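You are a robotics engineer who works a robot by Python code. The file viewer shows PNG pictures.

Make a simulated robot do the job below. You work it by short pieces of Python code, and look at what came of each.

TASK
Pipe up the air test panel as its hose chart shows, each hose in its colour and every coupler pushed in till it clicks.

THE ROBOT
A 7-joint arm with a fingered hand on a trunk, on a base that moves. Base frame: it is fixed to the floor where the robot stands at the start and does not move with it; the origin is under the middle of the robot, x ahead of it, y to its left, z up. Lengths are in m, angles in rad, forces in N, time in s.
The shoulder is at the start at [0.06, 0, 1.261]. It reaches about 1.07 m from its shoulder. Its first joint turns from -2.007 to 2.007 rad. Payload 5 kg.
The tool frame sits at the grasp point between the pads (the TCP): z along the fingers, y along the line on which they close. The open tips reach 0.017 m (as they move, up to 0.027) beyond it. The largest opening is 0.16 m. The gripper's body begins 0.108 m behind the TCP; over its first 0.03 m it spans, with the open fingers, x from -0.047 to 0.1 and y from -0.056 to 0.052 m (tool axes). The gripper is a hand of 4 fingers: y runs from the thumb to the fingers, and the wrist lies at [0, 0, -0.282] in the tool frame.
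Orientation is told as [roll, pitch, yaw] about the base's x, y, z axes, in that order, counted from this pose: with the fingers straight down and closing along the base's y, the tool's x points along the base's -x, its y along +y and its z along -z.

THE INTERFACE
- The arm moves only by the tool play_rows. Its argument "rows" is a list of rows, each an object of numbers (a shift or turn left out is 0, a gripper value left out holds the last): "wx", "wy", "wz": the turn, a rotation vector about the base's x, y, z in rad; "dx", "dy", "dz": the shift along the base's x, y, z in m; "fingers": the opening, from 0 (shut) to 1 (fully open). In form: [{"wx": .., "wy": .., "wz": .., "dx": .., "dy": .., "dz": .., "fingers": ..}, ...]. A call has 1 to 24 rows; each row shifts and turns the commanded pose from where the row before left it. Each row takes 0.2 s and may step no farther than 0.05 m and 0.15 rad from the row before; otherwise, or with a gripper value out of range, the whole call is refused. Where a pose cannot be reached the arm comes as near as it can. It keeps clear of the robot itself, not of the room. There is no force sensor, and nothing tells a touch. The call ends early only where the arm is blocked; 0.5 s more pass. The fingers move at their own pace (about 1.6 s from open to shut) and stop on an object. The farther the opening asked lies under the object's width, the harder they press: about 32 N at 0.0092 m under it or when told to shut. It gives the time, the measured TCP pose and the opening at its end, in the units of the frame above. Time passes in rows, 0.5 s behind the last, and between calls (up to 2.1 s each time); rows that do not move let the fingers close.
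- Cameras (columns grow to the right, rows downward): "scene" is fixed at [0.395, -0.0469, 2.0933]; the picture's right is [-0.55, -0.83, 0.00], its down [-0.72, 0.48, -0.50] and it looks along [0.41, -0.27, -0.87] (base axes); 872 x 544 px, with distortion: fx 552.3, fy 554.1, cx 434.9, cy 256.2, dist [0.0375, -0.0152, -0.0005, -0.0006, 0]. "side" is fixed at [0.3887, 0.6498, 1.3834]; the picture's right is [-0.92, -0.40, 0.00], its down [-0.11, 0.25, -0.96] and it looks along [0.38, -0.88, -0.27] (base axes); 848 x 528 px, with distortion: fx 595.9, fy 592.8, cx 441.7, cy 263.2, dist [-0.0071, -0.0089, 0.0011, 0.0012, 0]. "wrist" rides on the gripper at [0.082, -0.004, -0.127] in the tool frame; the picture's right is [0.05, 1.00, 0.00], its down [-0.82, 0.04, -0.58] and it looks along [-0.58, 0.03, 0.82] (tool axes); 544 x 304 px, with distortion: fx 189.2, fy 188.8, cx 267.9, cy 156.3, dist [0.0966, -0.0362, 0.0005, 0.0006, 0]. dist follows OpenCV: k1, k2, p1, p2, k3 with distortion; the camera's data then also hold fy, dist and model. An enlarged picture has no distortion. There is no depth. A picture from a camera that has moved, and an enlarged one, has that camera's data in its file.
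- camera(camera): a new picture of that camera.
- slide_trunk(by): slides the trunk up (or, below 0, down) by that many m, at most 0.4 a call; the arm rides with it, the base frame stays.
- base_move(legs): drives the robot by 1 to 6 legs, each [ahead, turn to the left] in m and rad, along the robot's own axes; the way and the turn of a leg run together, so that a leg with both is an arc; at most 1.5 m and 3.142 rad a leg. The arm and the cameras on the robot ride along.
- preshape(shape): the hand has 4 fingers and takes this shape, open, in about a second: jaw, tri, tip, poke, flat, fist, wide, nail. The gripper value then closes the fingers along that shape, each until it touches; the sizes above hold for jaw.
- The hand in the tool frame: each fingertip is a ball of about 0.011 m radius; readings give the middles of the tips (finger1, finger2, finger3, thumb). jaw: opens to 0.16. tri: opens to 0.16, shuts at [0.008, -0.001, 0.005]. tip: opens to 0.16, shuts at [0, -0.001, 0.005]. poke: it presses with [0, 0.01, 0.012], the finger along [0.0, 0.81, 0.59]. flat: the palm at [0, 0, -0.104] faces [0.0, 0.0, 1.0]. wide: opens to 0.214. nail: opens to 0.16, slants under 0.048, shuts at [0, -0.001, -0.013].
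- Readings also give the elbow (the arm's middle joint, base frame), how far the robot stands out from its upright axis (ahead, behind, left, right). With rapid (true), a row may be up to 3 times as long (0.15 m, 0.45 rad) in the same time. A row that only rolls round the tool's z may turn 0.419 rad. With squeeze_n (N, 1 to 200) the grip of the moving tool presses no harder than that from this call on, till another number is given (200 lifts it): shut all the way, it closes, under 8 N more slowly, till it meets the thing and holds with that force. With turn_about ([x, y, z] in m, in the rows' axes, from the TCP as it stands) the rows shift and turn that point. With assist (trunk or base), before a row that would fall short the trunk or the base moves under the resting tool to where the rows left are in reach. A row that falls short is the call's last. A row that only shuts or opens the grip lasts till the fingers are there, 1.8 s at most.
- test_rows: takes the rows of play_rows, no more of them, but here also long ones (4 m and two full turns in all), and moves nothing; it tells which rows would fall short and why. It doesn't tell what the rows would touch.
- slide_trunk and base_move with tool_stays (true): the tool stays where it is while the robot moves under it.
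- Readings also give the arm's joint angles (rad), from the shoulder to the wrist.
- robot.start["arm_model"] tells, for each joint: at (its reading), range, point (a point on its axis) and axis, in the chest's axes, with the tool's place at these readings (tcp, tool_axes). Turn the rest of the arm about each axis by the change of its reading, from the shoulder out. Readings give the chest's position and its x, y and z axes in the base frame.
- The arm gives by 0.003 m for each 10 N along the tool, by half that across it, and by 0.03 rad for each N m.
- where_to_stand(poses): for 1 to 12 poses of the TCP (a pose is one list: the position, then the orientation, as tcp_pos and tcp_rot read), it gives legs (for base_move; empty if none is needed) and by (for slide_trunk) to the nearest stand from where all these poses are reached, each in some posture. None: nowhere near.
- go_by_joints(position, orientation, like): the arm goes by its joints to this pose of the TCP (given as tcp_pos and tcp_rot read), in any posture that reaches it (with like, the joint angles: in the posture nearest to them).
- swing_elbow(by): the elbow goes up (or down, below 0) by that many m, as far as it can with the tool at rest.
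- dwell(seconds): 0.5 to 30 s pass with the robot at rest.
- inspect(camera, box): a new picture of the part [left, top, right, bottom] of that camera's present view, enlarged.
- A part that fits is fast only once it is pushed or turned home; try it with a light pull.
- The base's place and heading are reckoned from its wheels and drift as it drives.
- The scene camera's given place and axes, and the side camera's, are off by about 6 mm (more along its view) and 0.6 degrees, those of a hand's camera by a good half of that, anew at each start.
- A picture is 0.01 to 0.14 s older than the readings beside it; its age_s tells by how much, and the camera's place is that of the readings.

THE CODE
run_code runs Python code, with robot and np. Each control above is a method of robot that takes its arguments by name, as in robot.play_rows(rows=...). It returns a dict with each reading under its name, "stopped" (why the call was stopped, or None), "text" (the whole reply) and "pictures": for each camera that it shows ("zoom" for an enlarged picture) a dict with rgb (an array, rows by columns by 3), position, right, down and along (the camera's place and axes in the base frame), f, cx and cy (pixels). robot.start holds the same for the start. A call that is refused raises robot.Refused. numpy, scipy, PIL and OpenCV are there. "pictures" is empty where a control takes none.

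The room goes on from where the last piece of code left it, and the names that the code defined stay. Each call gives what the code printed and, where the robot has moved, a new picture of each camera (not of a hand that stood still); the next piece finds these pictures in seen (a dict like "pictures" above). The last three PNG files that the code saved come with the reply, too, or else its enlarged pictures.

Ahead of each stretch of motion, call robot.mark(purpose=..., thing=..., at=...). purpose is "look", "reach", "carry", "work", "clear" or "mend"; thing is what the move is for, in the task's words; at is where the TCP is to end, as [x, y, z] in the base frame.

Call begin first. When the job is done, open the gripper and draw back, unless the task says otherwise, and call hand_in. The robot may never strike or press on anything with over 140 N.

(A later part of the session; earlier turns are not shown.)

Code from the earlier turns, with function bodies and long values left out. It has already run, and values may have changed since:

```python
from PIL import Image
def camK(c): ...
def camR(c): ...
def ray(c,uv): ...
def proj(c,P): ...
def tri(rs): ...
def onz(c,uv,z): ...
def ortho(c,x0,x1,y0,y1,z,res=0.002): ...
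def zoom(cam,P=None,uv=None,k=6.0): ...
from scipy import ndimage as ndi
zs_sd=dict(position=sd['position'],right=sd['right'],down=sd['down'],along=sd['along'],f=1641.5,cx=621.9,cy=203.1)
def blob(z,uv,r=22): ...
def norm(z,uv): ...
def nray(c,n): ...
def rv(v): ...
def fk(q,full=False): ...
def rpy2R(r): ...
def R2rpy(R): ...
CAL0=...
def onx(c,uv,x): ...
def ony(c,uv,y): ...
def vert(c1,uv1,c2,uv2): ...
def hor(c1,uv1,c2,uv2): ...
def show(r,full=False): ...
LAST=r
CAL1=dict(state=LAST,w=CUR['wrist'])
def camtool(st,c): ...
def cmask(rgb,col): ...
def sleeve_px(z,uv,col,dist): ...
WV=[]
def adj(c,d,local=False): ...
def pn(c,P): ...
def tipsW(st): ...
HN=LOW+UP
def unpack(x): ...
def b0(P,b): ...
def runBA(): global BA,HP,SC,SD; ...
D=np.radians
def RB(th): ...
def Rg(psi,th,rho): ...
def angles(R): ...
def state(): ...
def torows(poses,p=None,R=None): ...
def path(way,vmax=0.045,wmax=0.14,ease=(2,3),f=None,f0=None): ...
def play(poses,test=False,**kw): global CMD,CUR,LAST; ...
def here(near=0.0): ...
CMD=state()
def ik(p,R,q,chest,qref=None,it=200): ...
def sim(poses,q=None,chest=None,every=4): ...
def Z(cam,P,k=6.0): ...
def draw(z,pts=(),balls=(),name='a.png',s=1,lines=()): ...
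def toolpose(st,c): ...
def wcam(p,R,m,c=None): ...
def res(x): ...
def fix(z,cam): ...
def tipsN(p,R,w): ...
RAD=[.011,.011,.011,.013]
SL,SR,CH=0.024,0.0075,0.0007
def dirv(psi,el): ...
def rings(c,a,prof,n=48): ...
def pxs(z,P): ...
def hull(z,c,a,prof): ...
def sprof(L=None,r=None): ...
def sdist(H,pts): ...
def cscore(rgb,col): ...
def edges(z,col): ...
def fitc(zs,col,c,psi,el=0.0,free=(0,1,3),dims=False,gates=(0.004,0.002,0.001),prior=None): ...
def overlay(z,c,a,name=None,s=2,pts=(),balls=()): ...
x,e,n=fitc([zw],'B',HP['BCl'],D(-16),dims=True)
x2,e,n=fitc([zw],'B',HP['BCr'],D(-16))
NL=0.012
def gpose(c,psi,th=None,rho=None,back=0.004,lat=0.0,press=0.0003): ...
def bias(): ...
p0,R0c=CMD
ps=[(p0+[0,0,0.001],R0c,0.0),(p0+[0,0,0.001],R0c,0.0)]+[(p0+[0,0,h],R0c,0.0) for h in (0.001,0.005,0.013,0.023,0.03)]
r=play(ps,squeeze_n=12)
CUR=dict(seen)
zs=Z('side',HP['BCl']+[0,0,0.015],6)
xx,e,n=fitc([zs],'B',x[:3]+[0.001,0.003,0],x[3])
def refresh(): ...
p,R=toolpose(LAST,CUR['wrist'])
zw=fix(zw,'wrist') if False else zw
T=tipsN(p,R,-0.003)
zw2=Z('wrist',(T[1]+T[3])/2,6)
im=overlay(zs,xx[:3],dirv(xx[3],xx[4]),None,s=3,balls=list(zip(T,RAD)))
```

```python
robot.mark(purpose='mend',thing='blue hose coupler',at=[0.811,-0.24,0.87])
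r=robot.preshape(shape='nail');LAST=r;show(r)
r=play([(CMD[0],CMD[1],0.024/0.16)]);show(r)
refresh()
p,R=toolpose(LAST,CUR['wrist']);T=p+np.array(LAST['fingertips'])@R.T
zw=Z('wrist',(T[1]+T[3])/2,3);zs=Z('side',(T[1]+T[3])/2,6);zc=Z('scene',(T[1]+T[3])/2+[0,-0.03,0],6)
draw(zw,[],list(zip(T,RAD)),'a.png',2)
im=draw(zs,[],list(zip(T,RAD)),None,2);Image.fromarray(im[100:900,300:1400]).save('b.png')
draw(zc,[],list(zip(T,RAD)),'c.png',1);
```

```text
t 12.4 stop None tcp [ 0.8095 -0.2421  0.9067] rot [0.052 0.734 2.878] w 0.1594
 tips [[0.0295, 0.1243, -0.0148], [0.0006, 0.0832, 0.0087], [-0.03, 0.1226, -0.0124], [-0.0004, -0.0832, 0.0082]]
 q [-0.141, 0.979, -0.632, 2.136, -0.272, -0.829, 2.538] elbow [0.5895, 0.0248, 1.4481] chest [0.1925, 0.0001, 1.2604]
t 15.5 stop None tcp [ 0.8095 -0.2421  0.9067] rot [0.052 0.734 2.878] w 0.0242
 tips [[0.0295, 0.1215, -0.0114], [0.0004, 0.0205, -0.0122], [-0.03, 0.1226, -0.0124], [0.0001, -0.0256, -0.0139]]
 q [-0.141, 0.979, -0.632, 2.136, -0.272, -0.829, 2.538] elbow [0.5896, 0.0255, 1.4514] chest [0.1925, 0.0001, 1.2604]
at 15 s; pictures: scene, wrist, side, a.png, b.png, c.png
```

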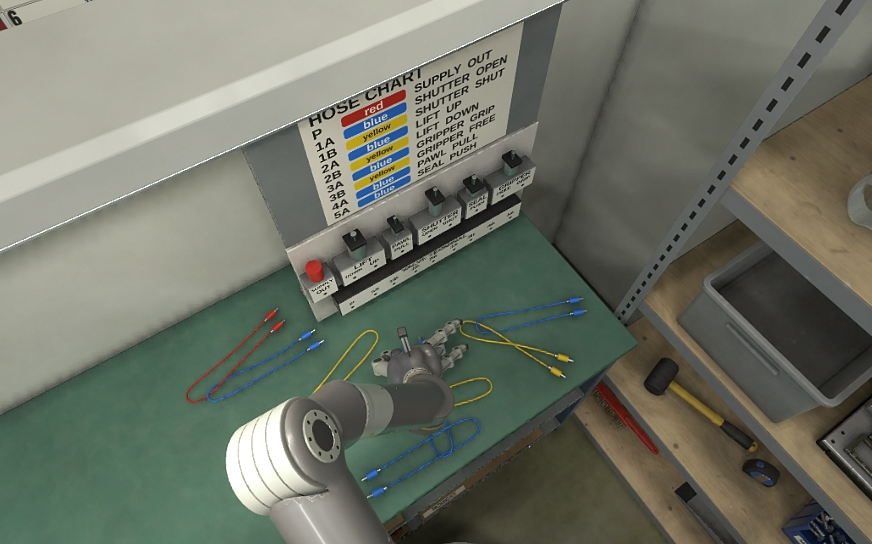

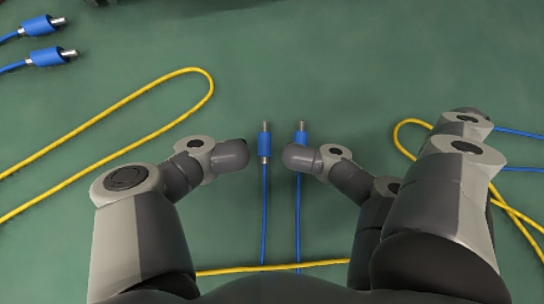

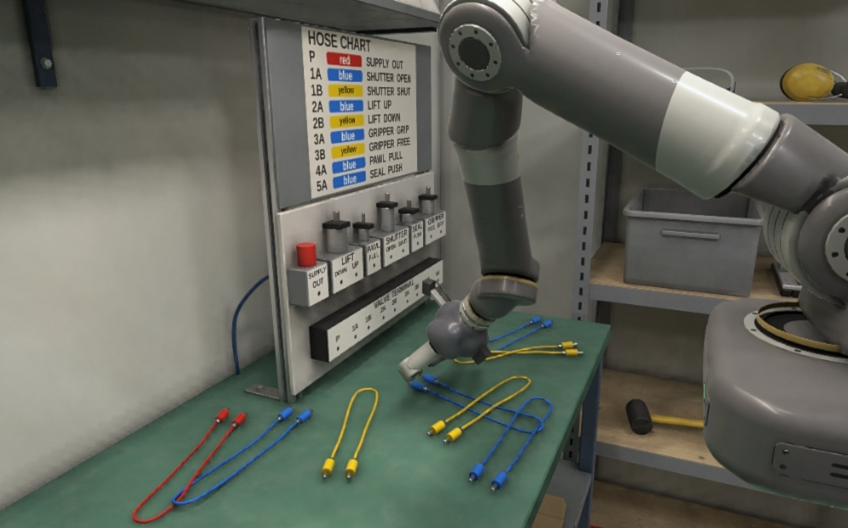

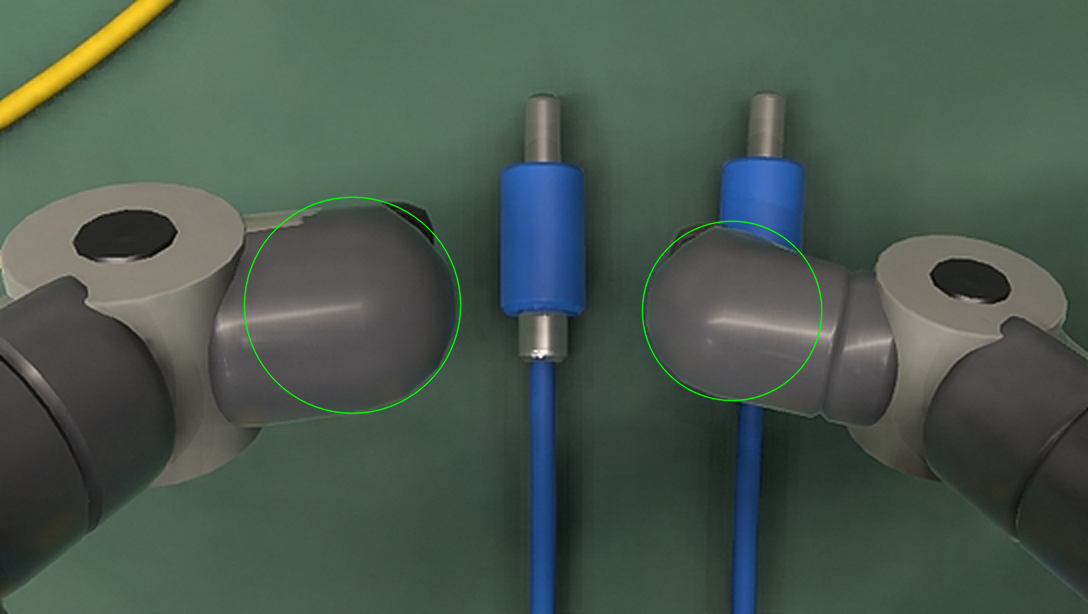

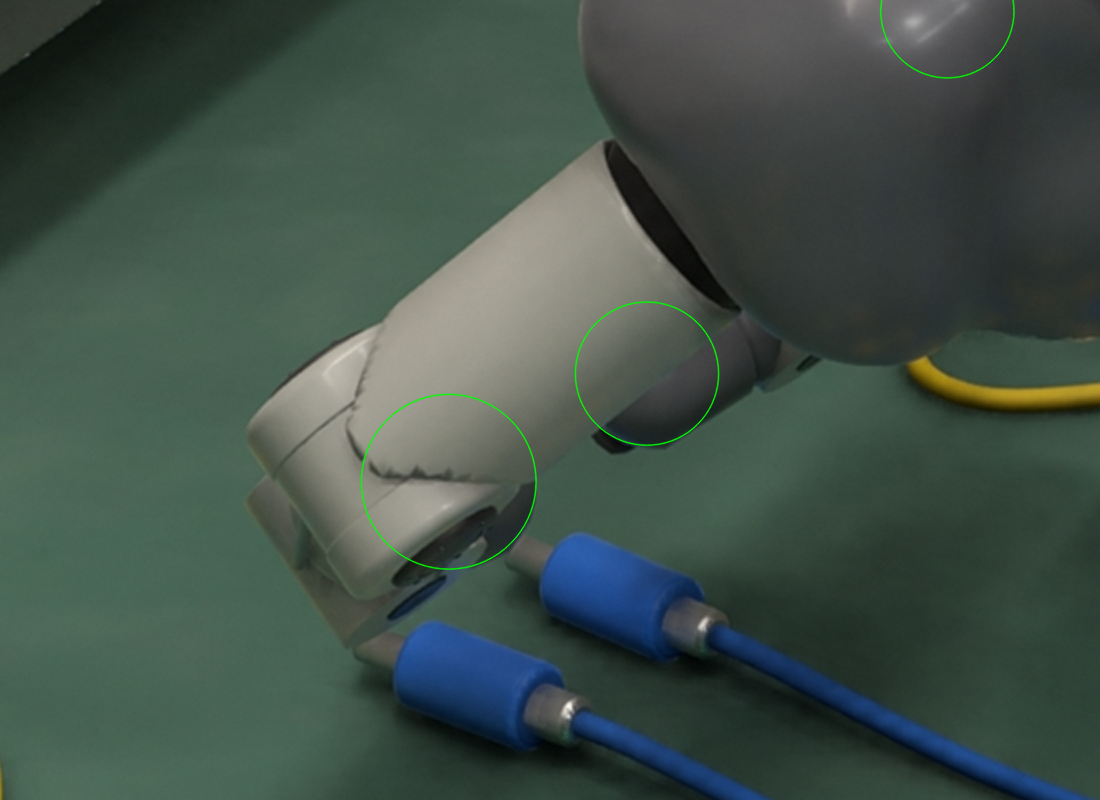

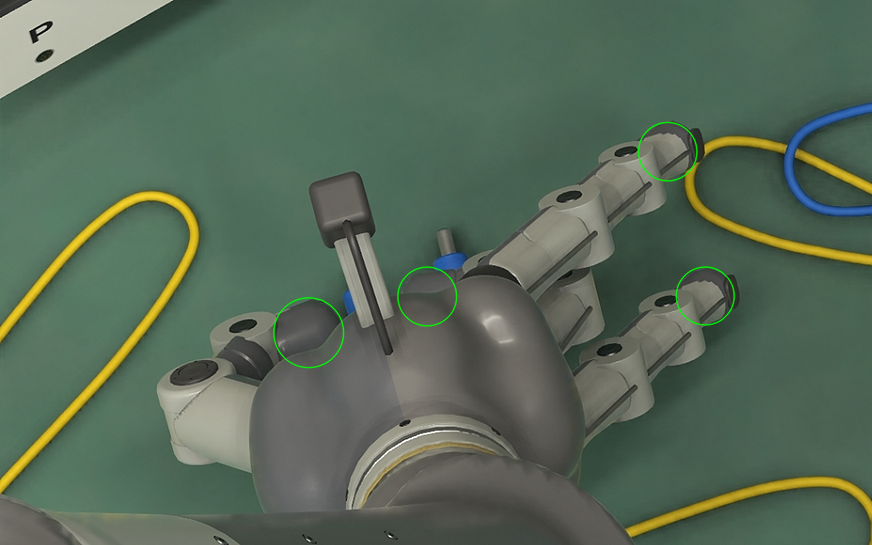

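```python
wt=wcam(np.zeros(3),np.eye(3),BA['m'],CUR['wrist'])
for n,uv,xo in [('thumb DIP',(194.5,143.5),0.0135),('thumb PIP',(127,178),0.015),('f2 DIP',(335.5,151),0.0115)]:
    print(n,onx(wt,uv,xo))
st=CAL0['state'];pp,RR=np.array(st['tcp_pos']),rpy2R(st['tcp_rot']);zz=fix(CAL0['side_hand'],'side')
for n,uv in [('cam',(616,137)),('cam',(638,153)),('cam',(605,191)),('cam',(577,172)),('box',(294,136)),('box',(289,192)),('palm',(523,150)),('palm',(321,165))]:
    o,v=ray(zz,uv);o=RR.T@(o-pp);v=RR.T@v
    print(n,o+v*(0.008-o[1])/v[1])
zw=Z('wrist',(T[1]+T[3])/2,6)
xx,e,n=fitc([zw],'B',xx[:3],xx[3]);print(xx,e,n)
x2,e,n=fitc([zw],'B',x2[:3]+[0,-0.001,0],D(-17));print(x2,e,n)
overlay(zw,xx[:3],dirv(xx[3],xx[4]),'a.png');
Image.fromarray(zs['rgb'][200:400,380:620]).resize((1200,1000),Image.BICUBIC).save('b.png')
```

```text
thumb DIP [ 0.0135 -0.0486 -0.0215]
thumb PIP [ 0.015  -0.0682 -0.0573]
f2 DIP [ 0.0115  0.0447 -0.0202]
cam [ 0.087   0.008  -0.1553]
cam [ 0.098   0.008  -0.1474]
cam [ 0.0855  0.008  -0.1284]
cam [ 0.0715  0.008  -0.1378]
box [-0.0677  0.008  -0.1557]
box [-0.0673  0.008  -0.1261]
palm [ 0.045   0.008  -0.1487]
palm [-0.0525  0.008  -0.1405]
[ 0.8182 -0.2434  0.8672 -0.2586  0.      0.024   0.007 ] 6.449589955927062e-05 [440]
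[ 0.8101 -0.279   0.8672 -0.3406  0.      0.024   0.007 ] 5.460995899416609e-05 [236]
at 15 s; pictures: a.png, b.png
```

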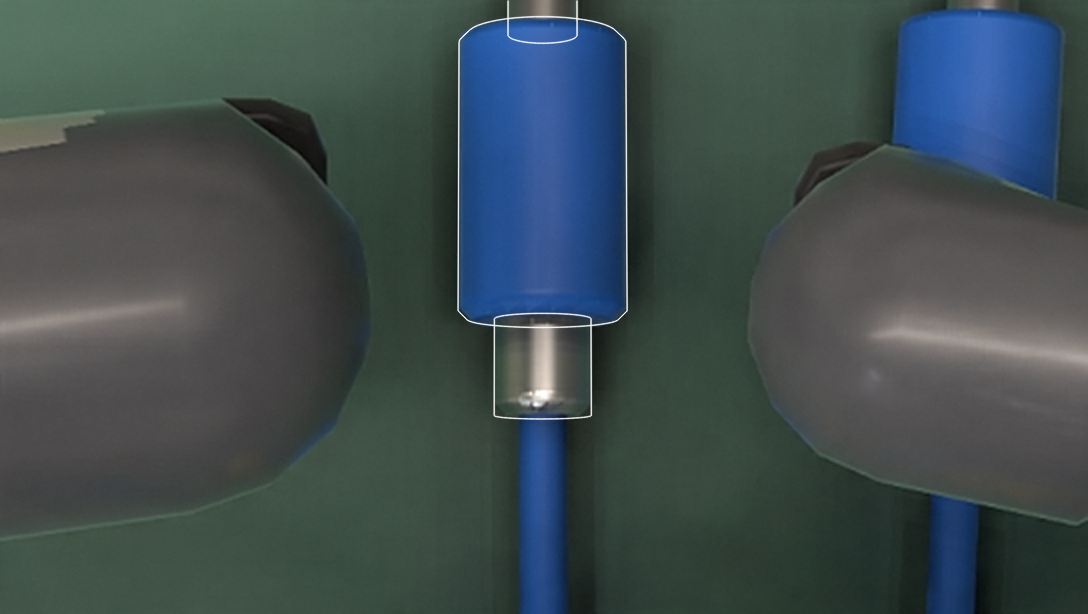

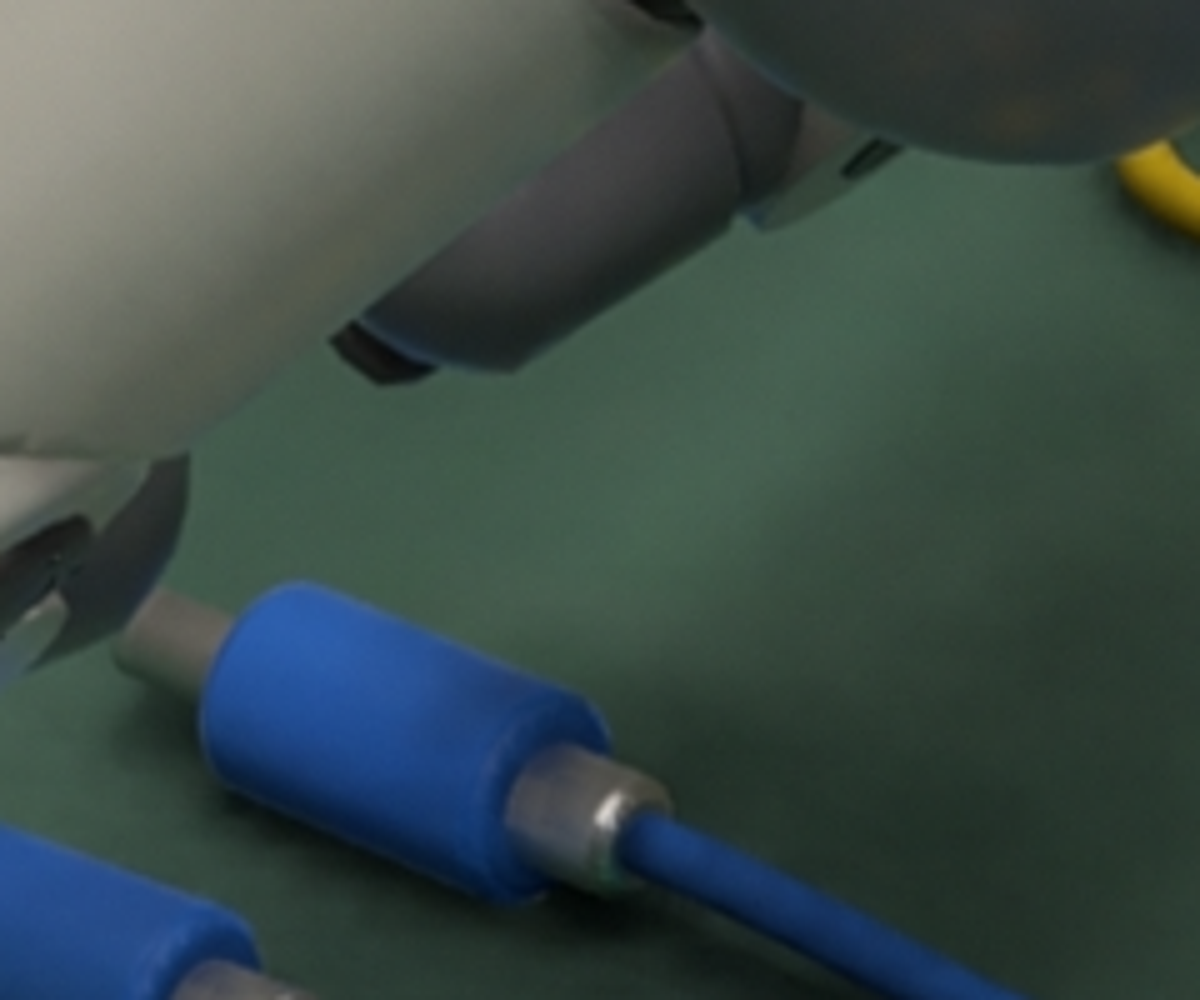

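```python
def npose(c,psi,th=D(38),rho=D(6),back=0.002,lat=0.0,h=0.0078):
    d=dirv(psi,0);l=np.array([-d[1],d[0],0])
    p=np.array([c[0],c[1],0])-back*d+(lat-0.001)*l;p[2]=0.861+h
    return p,np.array([psi,th,rho]),d
g,a,d=npose(xx[:3],xx[3]);g+=np.array([0.001,0,0])
ps=path([here(),(g-0.008*d+[0,0,0.006],a),(g,a)],vmax=0.012,ease=(1,3))
robot.mark(purpose='mend',thing='blue hose coupler',at=g.tolist())
r=play(ps);show(r);refresh()
p,R=toolpose(LAST,CUR['wrist']);print(p,np.degrees(angles(R)),'cmd',CMD[0])
T=p+np.array(LAST['fingertips'])@R.T
zw=Z('wrist',xx[:3],6);zs=Z('side',xx[:3],6)
x3,e,n=fitc([zw],'B',xx[:3],xx[3]);print(x3,e,n)
overlay(zw,x3[:3],dirv(x3[3],x3[4]),'a.png');draw(zs,[],list(zip(T,RAD)),'b.png');
```

```text
t 17.0 stop None tcp [ 0.8162 -0.2437  0.8674] rot [0.134 0.66  2.966] w 0.0243
 tips [[0.0301, 0.1256, -0.0155], [-0.0003, 0.0223, -0.0116], [-0.0303, 0.1244, -0.0147], [0.0001, -0.0256, -0.0139]]
 q [-0.159, 1.066, -0.627, 2.049, -0.323, -0.731, 2.52] elbow [0.6052, 0.037, 1.4209] chest [0.1925, -0.0001, 1.2603]
[ 0.8167 -0.244   0.8679] [-14.8334  38.0073   6.0842] cmd [ 0.817  -0.2439  0.8688]
[ 0.8182 -0.2435  0.8672 -0.2565  0.      0.024   0.007 ] 8.558901071662759e-05 [549]
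at 17 s; pictures: scene, wrist, side, a.png, b.png
```

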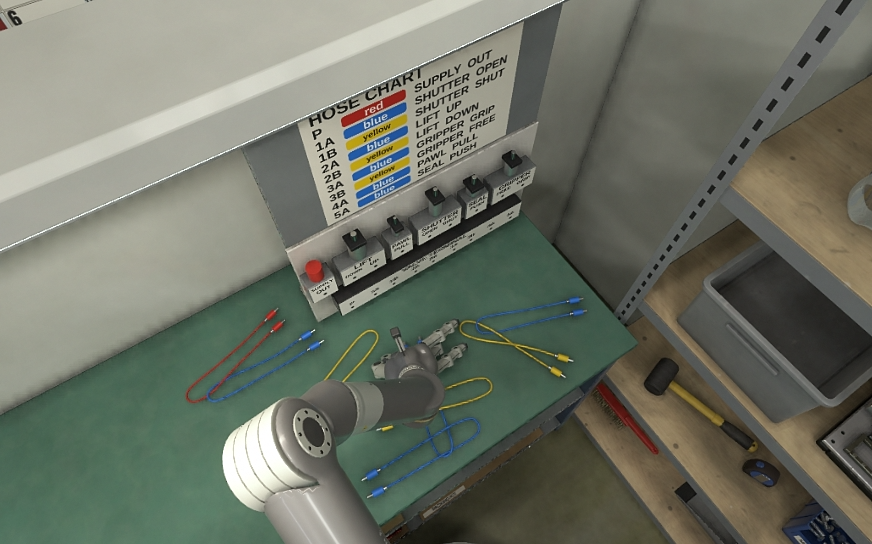

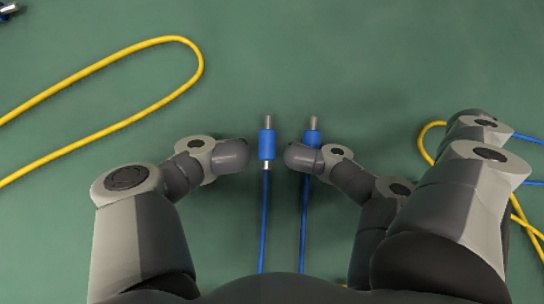

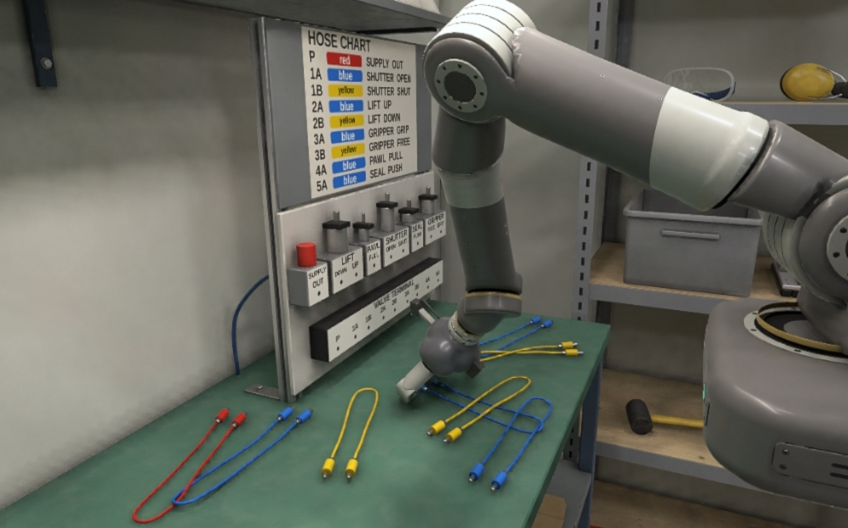

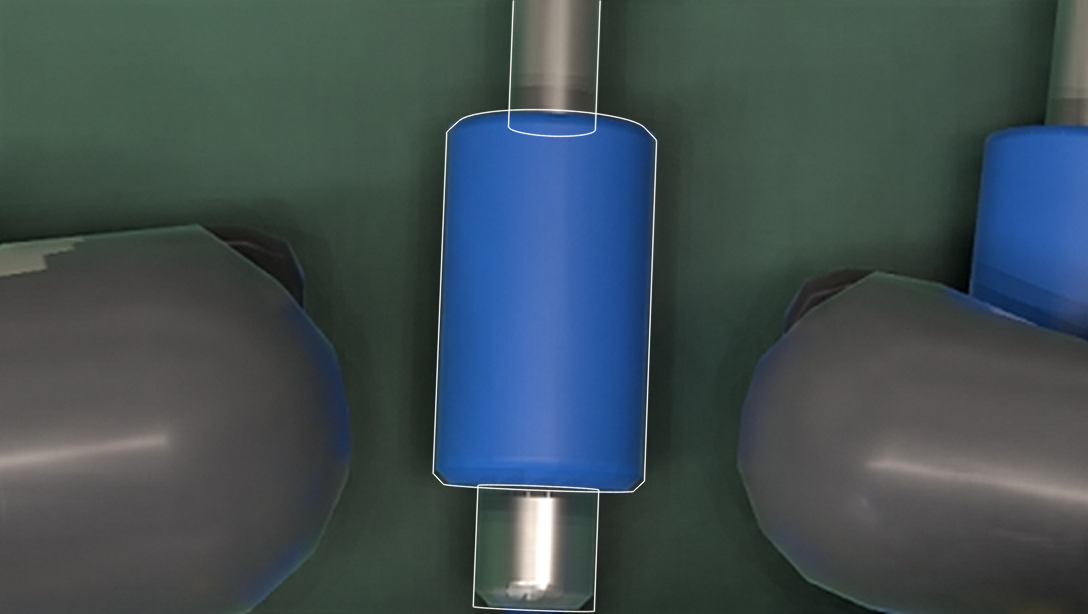

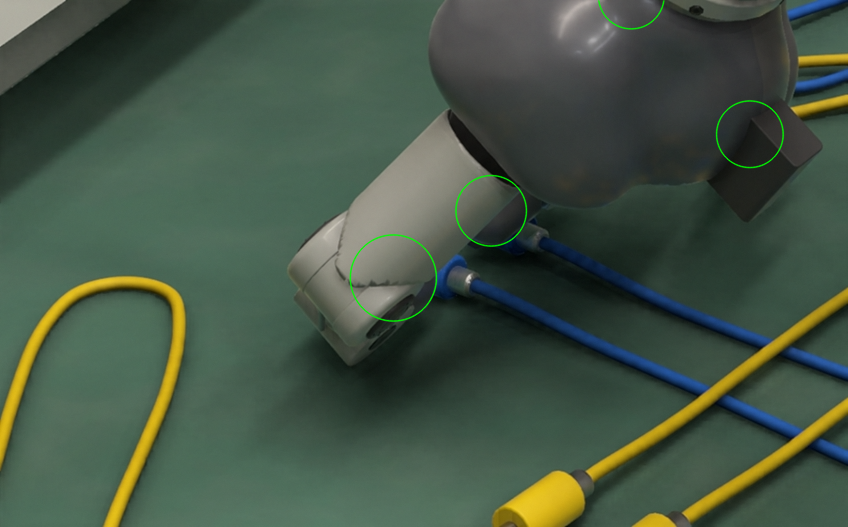

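```python
r=play([(CMD[0],CMD[1],0.0)],squeeze_n=5);show(r);refresh()
p,R=toolpose(LAST,CUR['wrist'])
zw=Z('wrist',xx[:3]+0.004*d,5)
x3,e,n=fitc([zw],'B',xx[:3],xx[3]);print(x3,e,n)
overlay(zw,x3[:3],dirv(x3[3],x3[4]),'a.png');
```

```text
t 18.7 stop None tcp [ 0.8157 -0.2438  0.8678] rot [0.135 0.66  2.967] w 0.0049
 tips [[0.0297, 0.1148, -0.0079], [0.0004, 0.0118, -0.0109], [-0.0296, 0.1159, -0.0087], [0.0001, -0.0164, -0.0138]]
 q [-0.159, 1.066, -0.628, 2.049, -0.321, -0.73, 2.519] elbow [0.6052, 0.037, 1.4209] chest [0.1924, 0.0001, 1.2603]
[ 0.8185 -0.2427  0.8672 -0.2583  0.      0.024   0.007 ] 7.097910292062863e-05 [336]
at 19 s; pictures: scene, wrist, side, a.png
```

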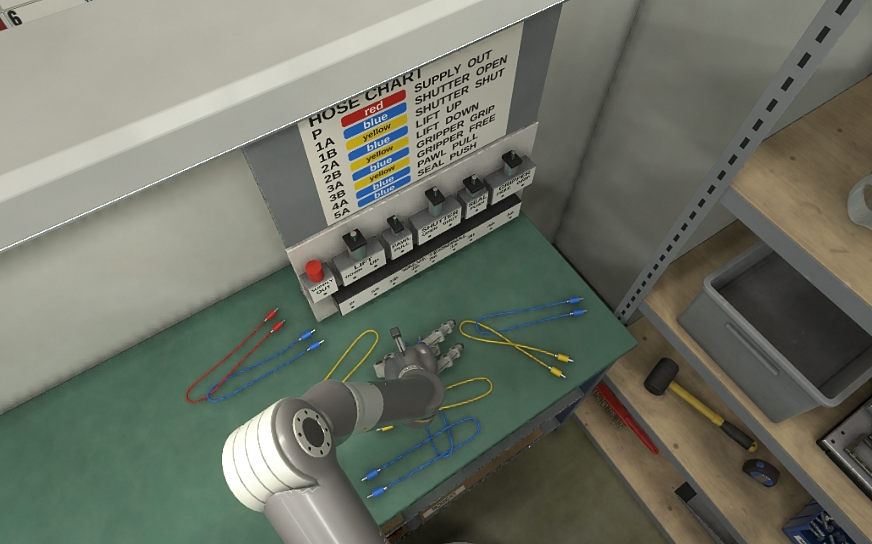

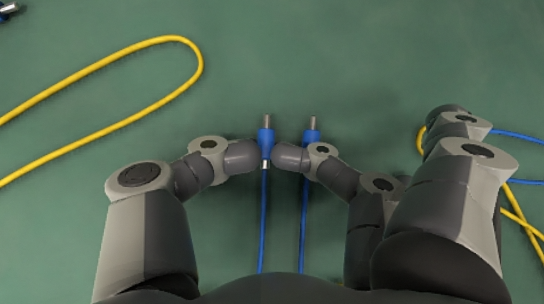

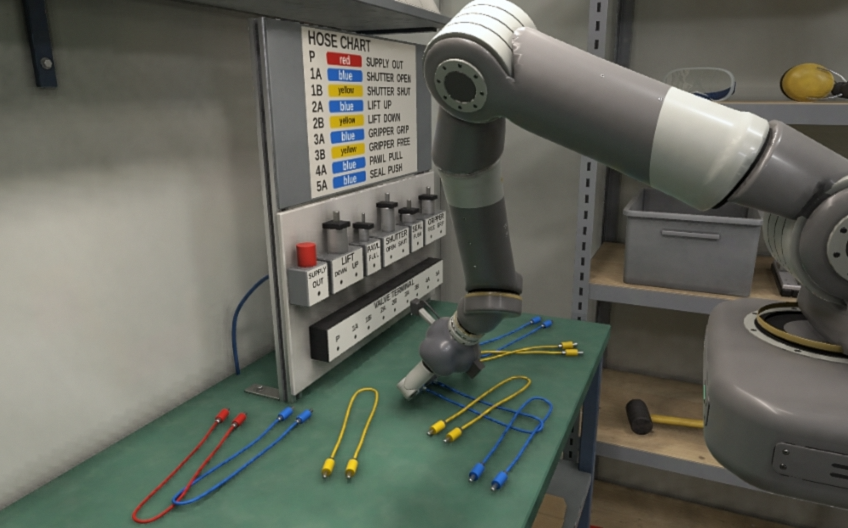

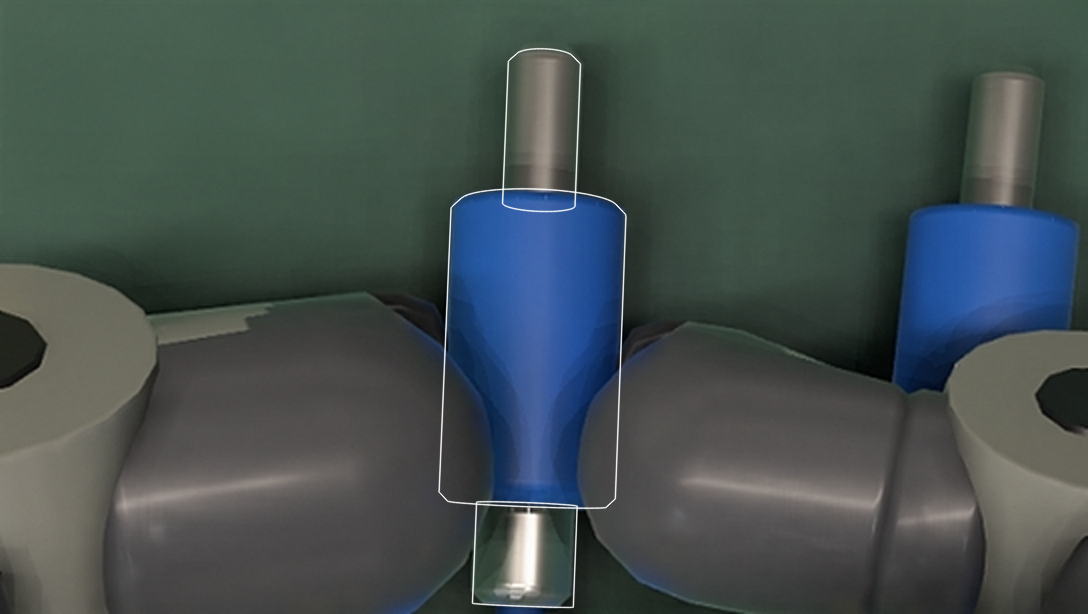

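```python
p,R=toolpose(LAST,CUR['wrist']);inh0=(R.T@(x3[:3]-p),R.T@dirv(x3[3],x3[4]));print(inh0)
p0,R0c=CMD
robot.mark(purpose='carry',thing='blue hose coupler',at=[0.915,-0.353,0.945])
r=play([(p0+[0.15*h,-0.15*h,h],R0c,0.0) for h in (0.003,0.009,0.017,0.027,0.037,0.045)]);show(r);refresh()
p,R=toolpose(LAST,CUR['wrist'])
c=p+R@inh0[0];av=R@inh0[1]
zw=Z('wrist',c,5);zs=Z('side',c,6)
overlay(zw,c,av,'a.png');overlay(zs,c,av,'b.png',1);
```

```text
(array([ 0.0007, -0.0021,  0.0019]), array([ 0.7875, -0.0008,  0.6163]))
t 20.3 stop None tcp [ 0.8232 -0.2517  0.914 ] rot [0.134 0.66  2.966] w 0.0049
 tips [[0.0293, 0.1012, 0.0012], [0.0004, 0.0118, -0.0109], [-0.0301, 0.1, 0.0023], [-0.0006, -0.0171, -0.013]]
 q [-0.154, 0.955, -0.653, 2.068, -0.459, -0.66, 2.553] elbow [0.5856, 0.0278, 1.4613] chest [0.1923, -0.0001, 1.2609]
at 20 s; pictures: scene, wrist, side, a.png, b.png
```

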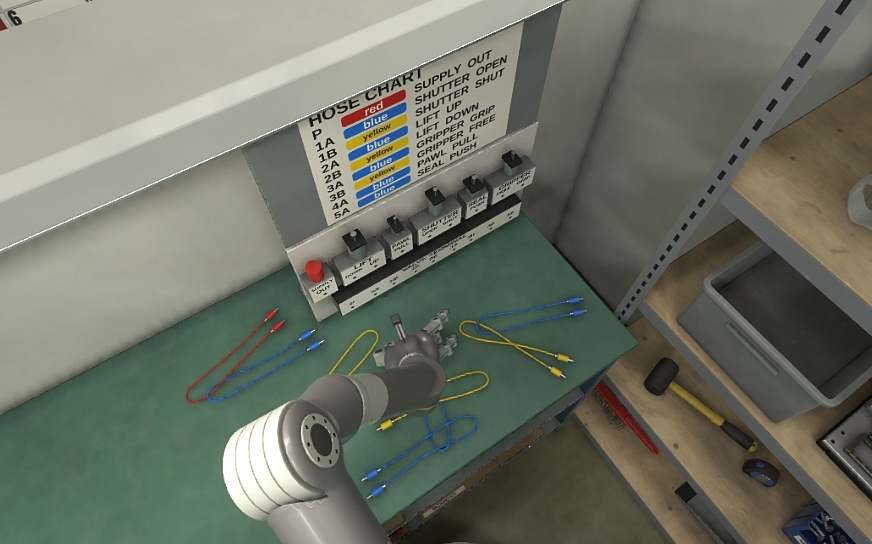

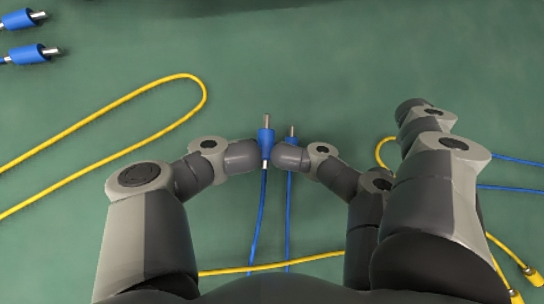

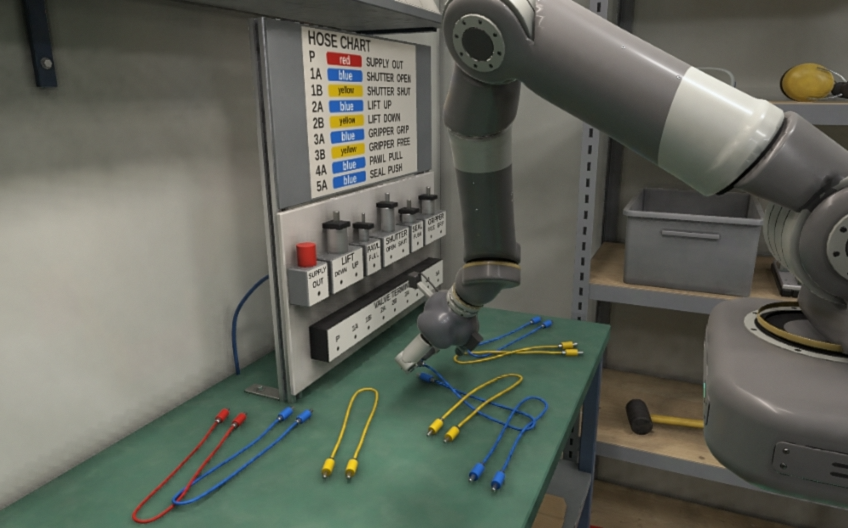

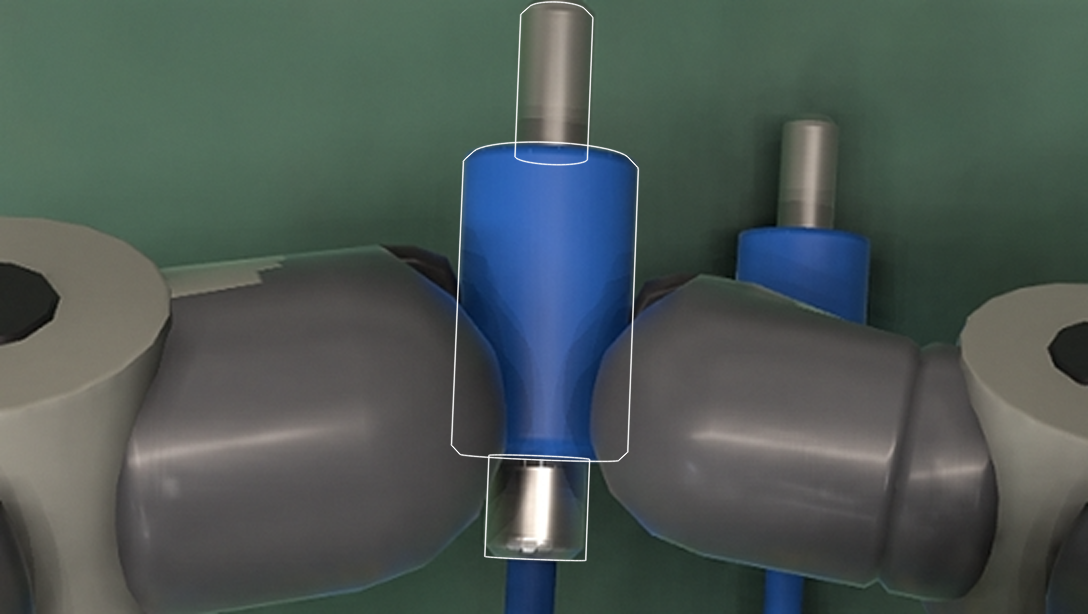

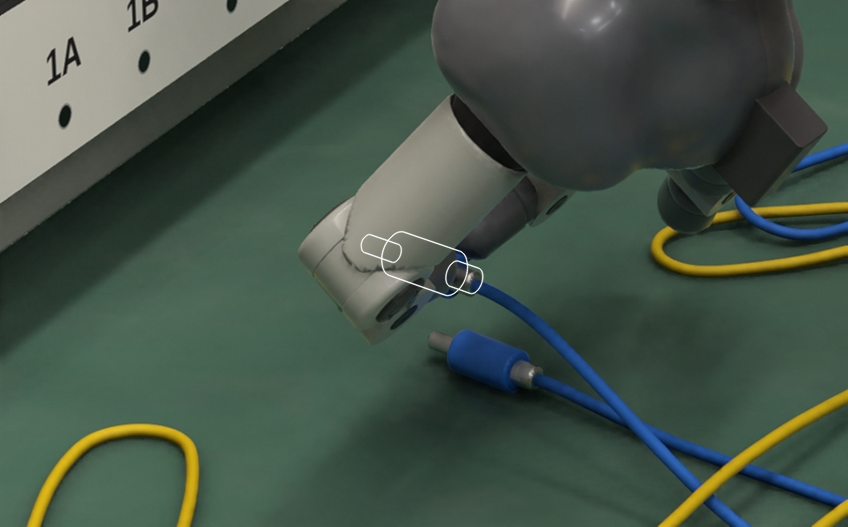

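```python
def ipose(port,inh,gap,rho):
    # pose that puts the nipple's tip 'gap' before the hole with the coupler along +x
    c,av=inh
    th=np.arctan2(av[2],av[0]);R=Rg(0,th,rho)
    w=np.cross(R@av,[1,0,0]);R=rv(w)@R
    tip=c+av*(SL/2+NL)
    return HP[port]-[gap,0,0]-R@tip,angles(R)
g,a=ipose('2A',inh0,0.025,D(20));print(g,np.degrees(a))
ps=path([here(),(g-[0.02,-0.015,0.003],a),(g,a)],vmax=0.03,ease=(1,3));print(len(ps))
robot.mark(purpose='carry',thing='blue hose coupler to port 2A',at=(g+[0.037,0,0]).tolist())
r=play(ps,squeeze_n=14);show(r);refresh()
p,R=toolpose(LAST,CUR['wrist'])
c=p+R@inh0[0];av=R@inh0[1]
zw=Z('wrist',c+[0.02,0,0],3.5);zs=Z('side',c+[0.02,0,0],6)
overlay(zw,c,av,'a.png',pts=[HP[n] for n in HN]);overlay(zs,c,av,'b.png',1,pts=[HP[n] for n in HN]);
```

```text
[ 0.8977 -0.3548  0.9456] [-0.0476 38.0641 20.    ]
7
t 22.1 stop None tcp [ 0.8964 -0.3547  0.9456] rot [ 0.433  0.615 -2.882] w 0.0037
 tips [[0.0305, 0.0943, 0.0051], [0.0004, 0.0118, -0.0109], [-0.0297, 0.0947, 0.0041], [-0.0006, -0.0171, -0.013]]
 q [-0.028, 1.063, -0.74, 1.756, -0.738, -0.654, 2.499] elbow [0.6023, -0.0145, 1.4242] chest [0.1925, 0.0001, 1.26]
at 22 s; pictures: scene, wrist, side, a.png, b.png
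```

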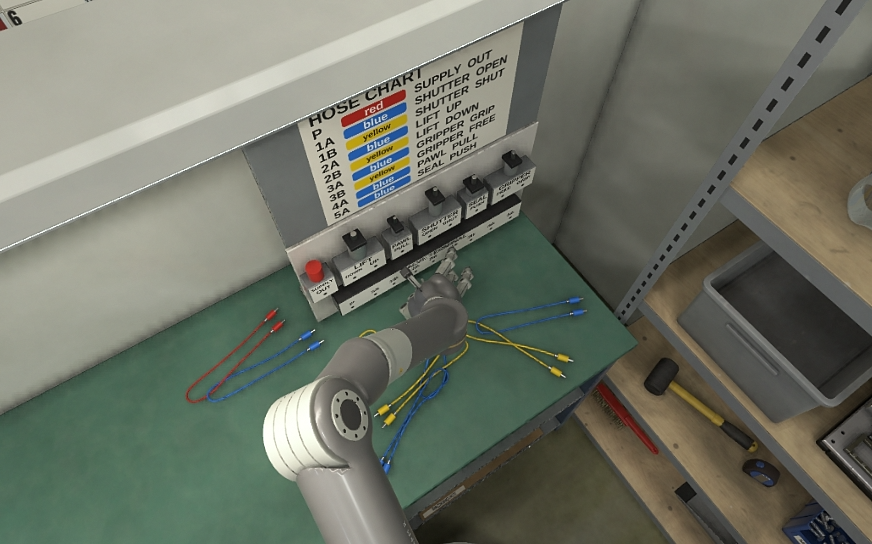

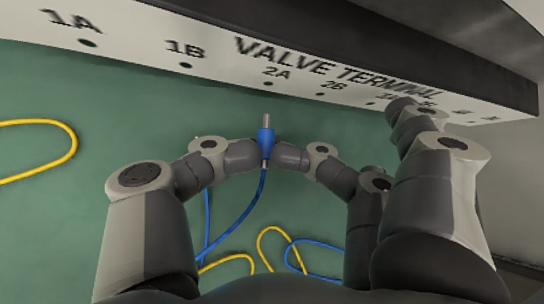

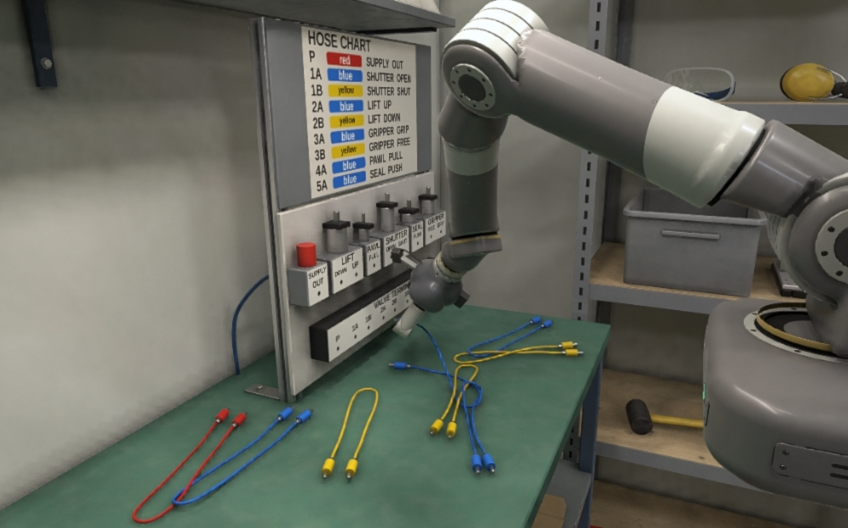

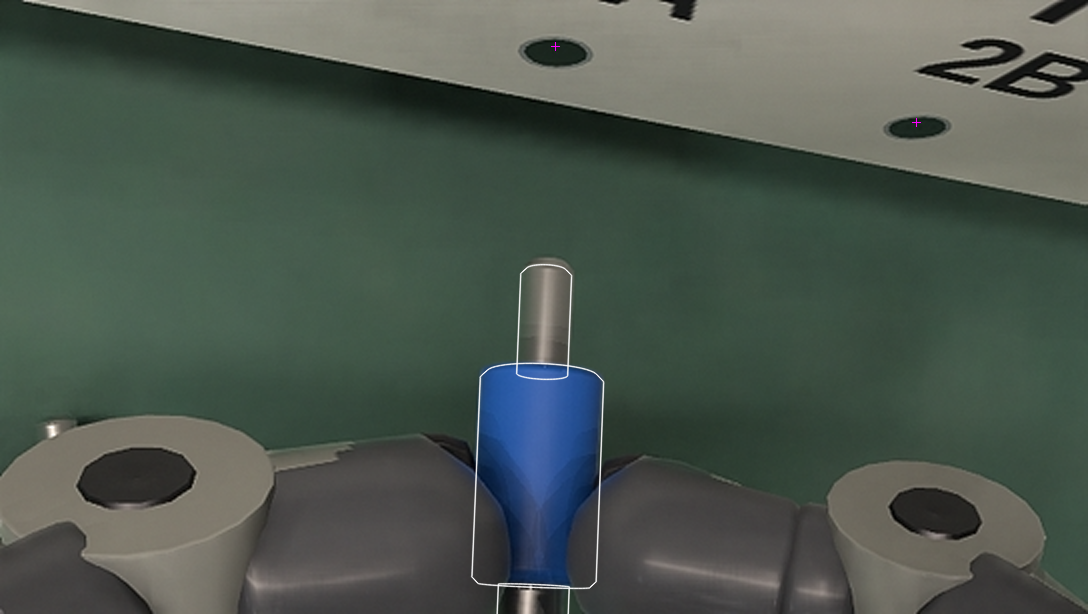

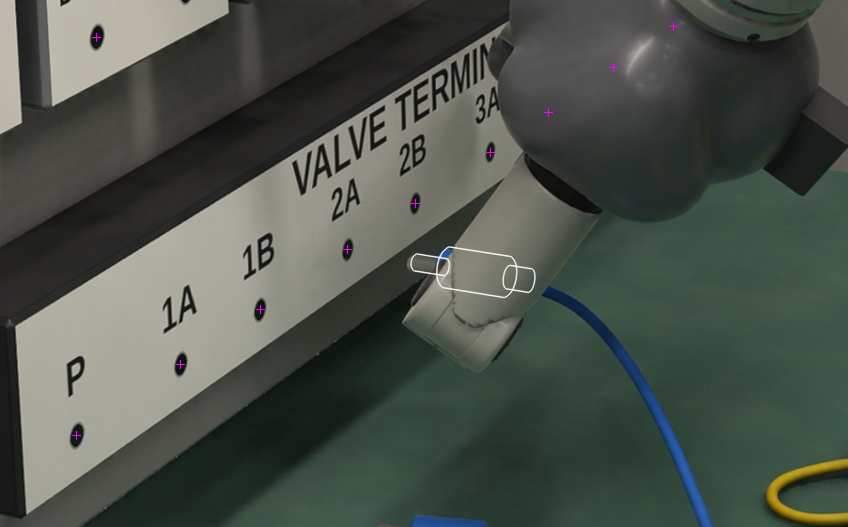

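```python
def holes_w(names,k=6):
    o={}
    for n in names:
        z=Z('wrist',HP[n],k);uv=proj(z,HP[n])[0]
        q=hole_px(z,uv)
        if q is not None: o[n]=(q-np.array([z['cx'],z['cy']]))/z['f'];print(n,np.round(q-uv,1),end=' | ')
    print();return o
def hole_px(z,uv,r=40):
    g=z['rgb'].astype(float).mean(2);H,W=g.shape
    u,v=int(round(uv[0])),int(round(uv[1]))
    if not(5<u<W-5 and 5<v<H-5): return None
    u0,v0=max(u-r,0),max(v-r,0);w=g[v0:v+r+1,u0:u+r+1]
    bg=np.percentile(w,70);mn=g[max(v-12,0):v+13,max(u-12,0):u+13].min()
    lab,n=ndi.label(w<(bg+mn)/2)
    if n==0: return None
    cs=np.array(ndi.center_of_mass(lab>0,lab,range(1,n+1)))[:,::-1]+[u0,v0]
    ar=ndi.sum(lab>0,lab,range(1,n+1));dd=np.linalg.norm(cs-uv,axis=1)+1e3*(ar<30)
    i=np.argmin(dd)
    return cs[i] if dd[i]<25 else None
o=holes_w(['1A','1B','2A','2B','3A'])
WV.append(dict(cam=CUR['wrist'],obs=o,base=1,st=LAST))
s=runBA()
zz=fix(zs_sd,'side');X=HP['P'][0]
for n,uv in [('term TL',(309,385)),('term BL',(313,476)),('term TR',(624,192)),('term BR',(625,258)),('sup TL',(250,219)),('sup BL',(255,322)),('grip TR',(633,56)),('grip BR',(633,124)),('shut BL',(463,213)),('lift BL',(321,287)),('pawl BL',(417,238)),('seal BL',(540,173))]:
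    print(n,onx(zz,uv,X))
print('board',ony(zz,(257,379),onx(zz,(309,385),X)[1]))
r=robot.dwell(seconds=0.5);LAST=r;show(r)
```

```text
1A [ 0.9 10. ] | 1B [1.2 7.2] | 2A [0.4 5.5] | 2B [0.4 5.1] | 3A [0.8 4.2] | 
rms 0.3583049714734282 max 1.4001726136136834
sc [ 0.0041  0.0032 -0.0026 -0.008  -0.005   0.0062]
sd [-0.0062  0.0005 -0.0005  0.0013 -0.0014 -0.0028]
m [-0.0003  0.0009  0.0008  0.0015 -0.0004 -0.0024]
b [ 0.0011 -0.0014  0.0018]
w [[-0.0003  0.     -0.     -0.      0.0004  0.0007]
 [-0.0002  0.     -0.0007  0.0001 -0.0004 -0.0003]
 [-0.     -0.0001 -0.      0.     -0.0001 -0.0002]
 [ 0.0003  0.0001  0.0001  0.0002 -0.0001 -0.0005]]
misc [ 0.948  -0.0011  0.9442  1.0639  0.8675  0.0001] [0.0008 0.0026 0.0009 0.0008 0.0009 0.0002] sg y 0.0007974178712930184 sg m [0.0005 0.0006 0.0008 0.0018 0.0016 0.0024]
term TL [ 0.9477 -0.1575  0.9919]
term BL [ 0.9477 -0.1562  0.9299]
term TR [ 0.9477 -0.6597  0.9914]
term BR [ 0.9477 -0.6618  0.9284]
sup TL [ 0.9477 -0.1081  1.1143]
sup BL [ 0.9477 -0.1064  1.0511]
grip TR [ 0.9477 -0.6804  1.112 ]
grip BR [ 0.9477 -0.6804  1.0498]
shut BL [ 0.9477 -0.3624  1.0505]
lift BL [ 0.9477 -0.1765  1.0512]
pawl BL [ 0.9477 -0.296   1.0501]
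seal BL [ 0.9477 -0.4901  1.05  ]
board [ 0.9873 -0.1575  0.9898]
t 22.9 stop None tcp [ 0.8966 -0.3544  0.9458] rot [ 0.437  0.618 -2.882] w 0.0037
 tips [[0.0305, 0.0943, 0.0051], [0.0004, 0.0118, -0.0109], [-0.0297, 0.0947, 0.0041], [-0.0006, -0.0171, -0.013]]
 q [-0.028, 1.063, -0.742, 1.756, -0.735, -0.656, 2.496] elbow [0.6042, -0.0171, 1.4204] chest [0.1925, 0.0001, 1.26]
at 23 s; pictures: scene, wrist, side, 171_zoom.png, 172_zoom.png, 173_zoom.png
```

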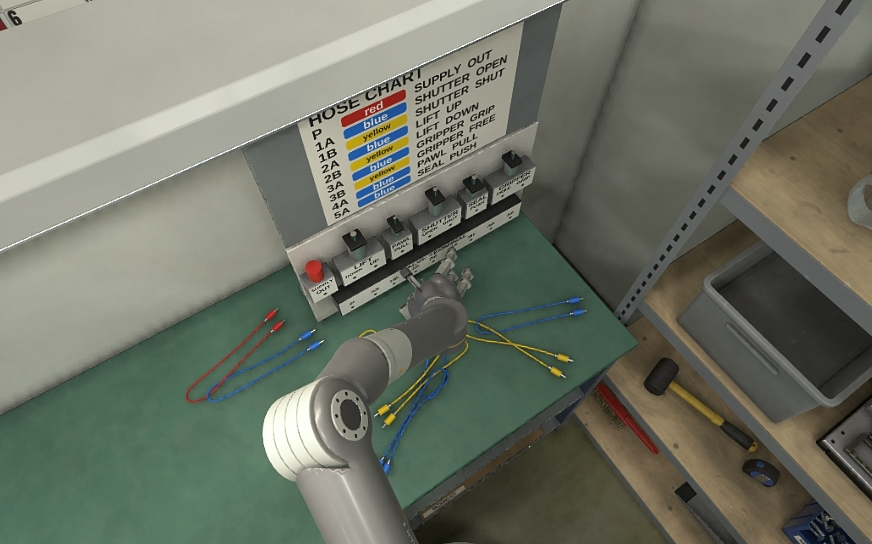

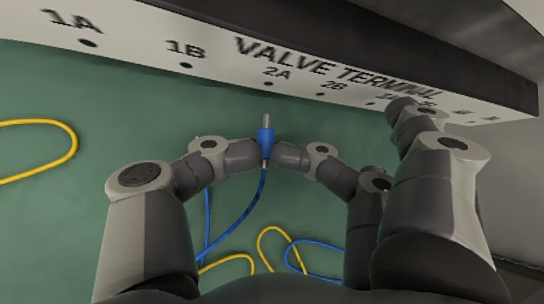

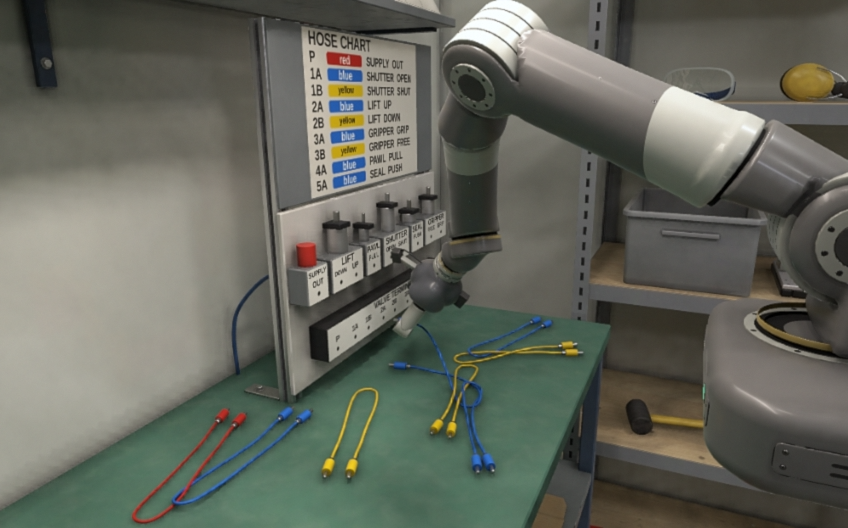

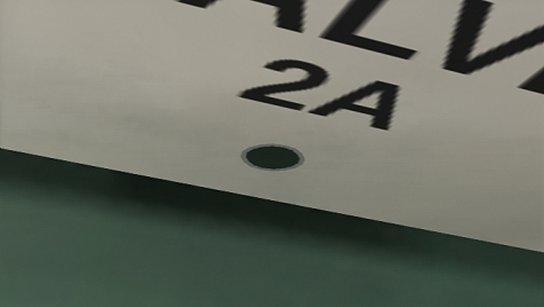

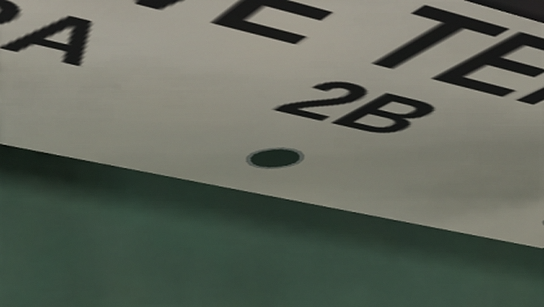

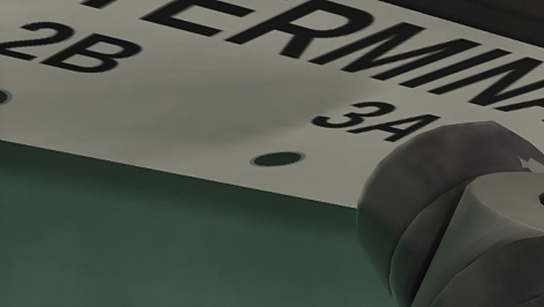

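```python
RL=D(31)
g,a=ipose('5A',inh0,0.010,RL);g+=[0.0008,0,0]
ps=path([here(),(g+[-0.02,0.03,0.0],a),(g,a)],vmax=0.04,ease=(2,4));print(len(ps))
robot.mark(purpose='carry',thing='blue hose coupler to port 5A',at=(g+[0.022,0,0]).tolist())
r=play(ps);show(r);refresh()
p,R=toolpose(LAST,CUR['wrist']);print(p,CMD[0])
c=p+R@inh0[0];av=R@inh0[1]
zw=Z('wrist',c+[0.017,0,0],4);zs=Z('side',c+[0.02,0,0],6)
overlay(zw,c,av,'a.png',pts=[HP[n] for n in HN]);im=overlay(zs,c,av,None,4,pts=[HP[n] for n in HN]);Image.fromarray(im[750:1350,1200:2200]).save('b.png')
```

```text
11
t 25.5 stop None tcp [ 0.913  -0.6345  0.9451] rot [ 0.65   0.56  -2.763] w 0.0032
 tips [[0.0305, 0.0939, 0.0038], [0.0004, 0.0118, -0.0109], [-0.0297, 0.0947, 0.0041], [-0.0006, -0.0171, -0.013]]
 q [0.459, 1.401, -0.819, 0.986, -1.08, -0.663, 2.798] elbow [0.5829, -0.195, 1.3022] chest [0.1925, -0.0, 1.2603]
[ 0.9128 -0.6348  0.9454] [ 0.9133 -0.6346  0.9461]
at 26 s; pictures: scene, wrist, side, a.png, b.png
```

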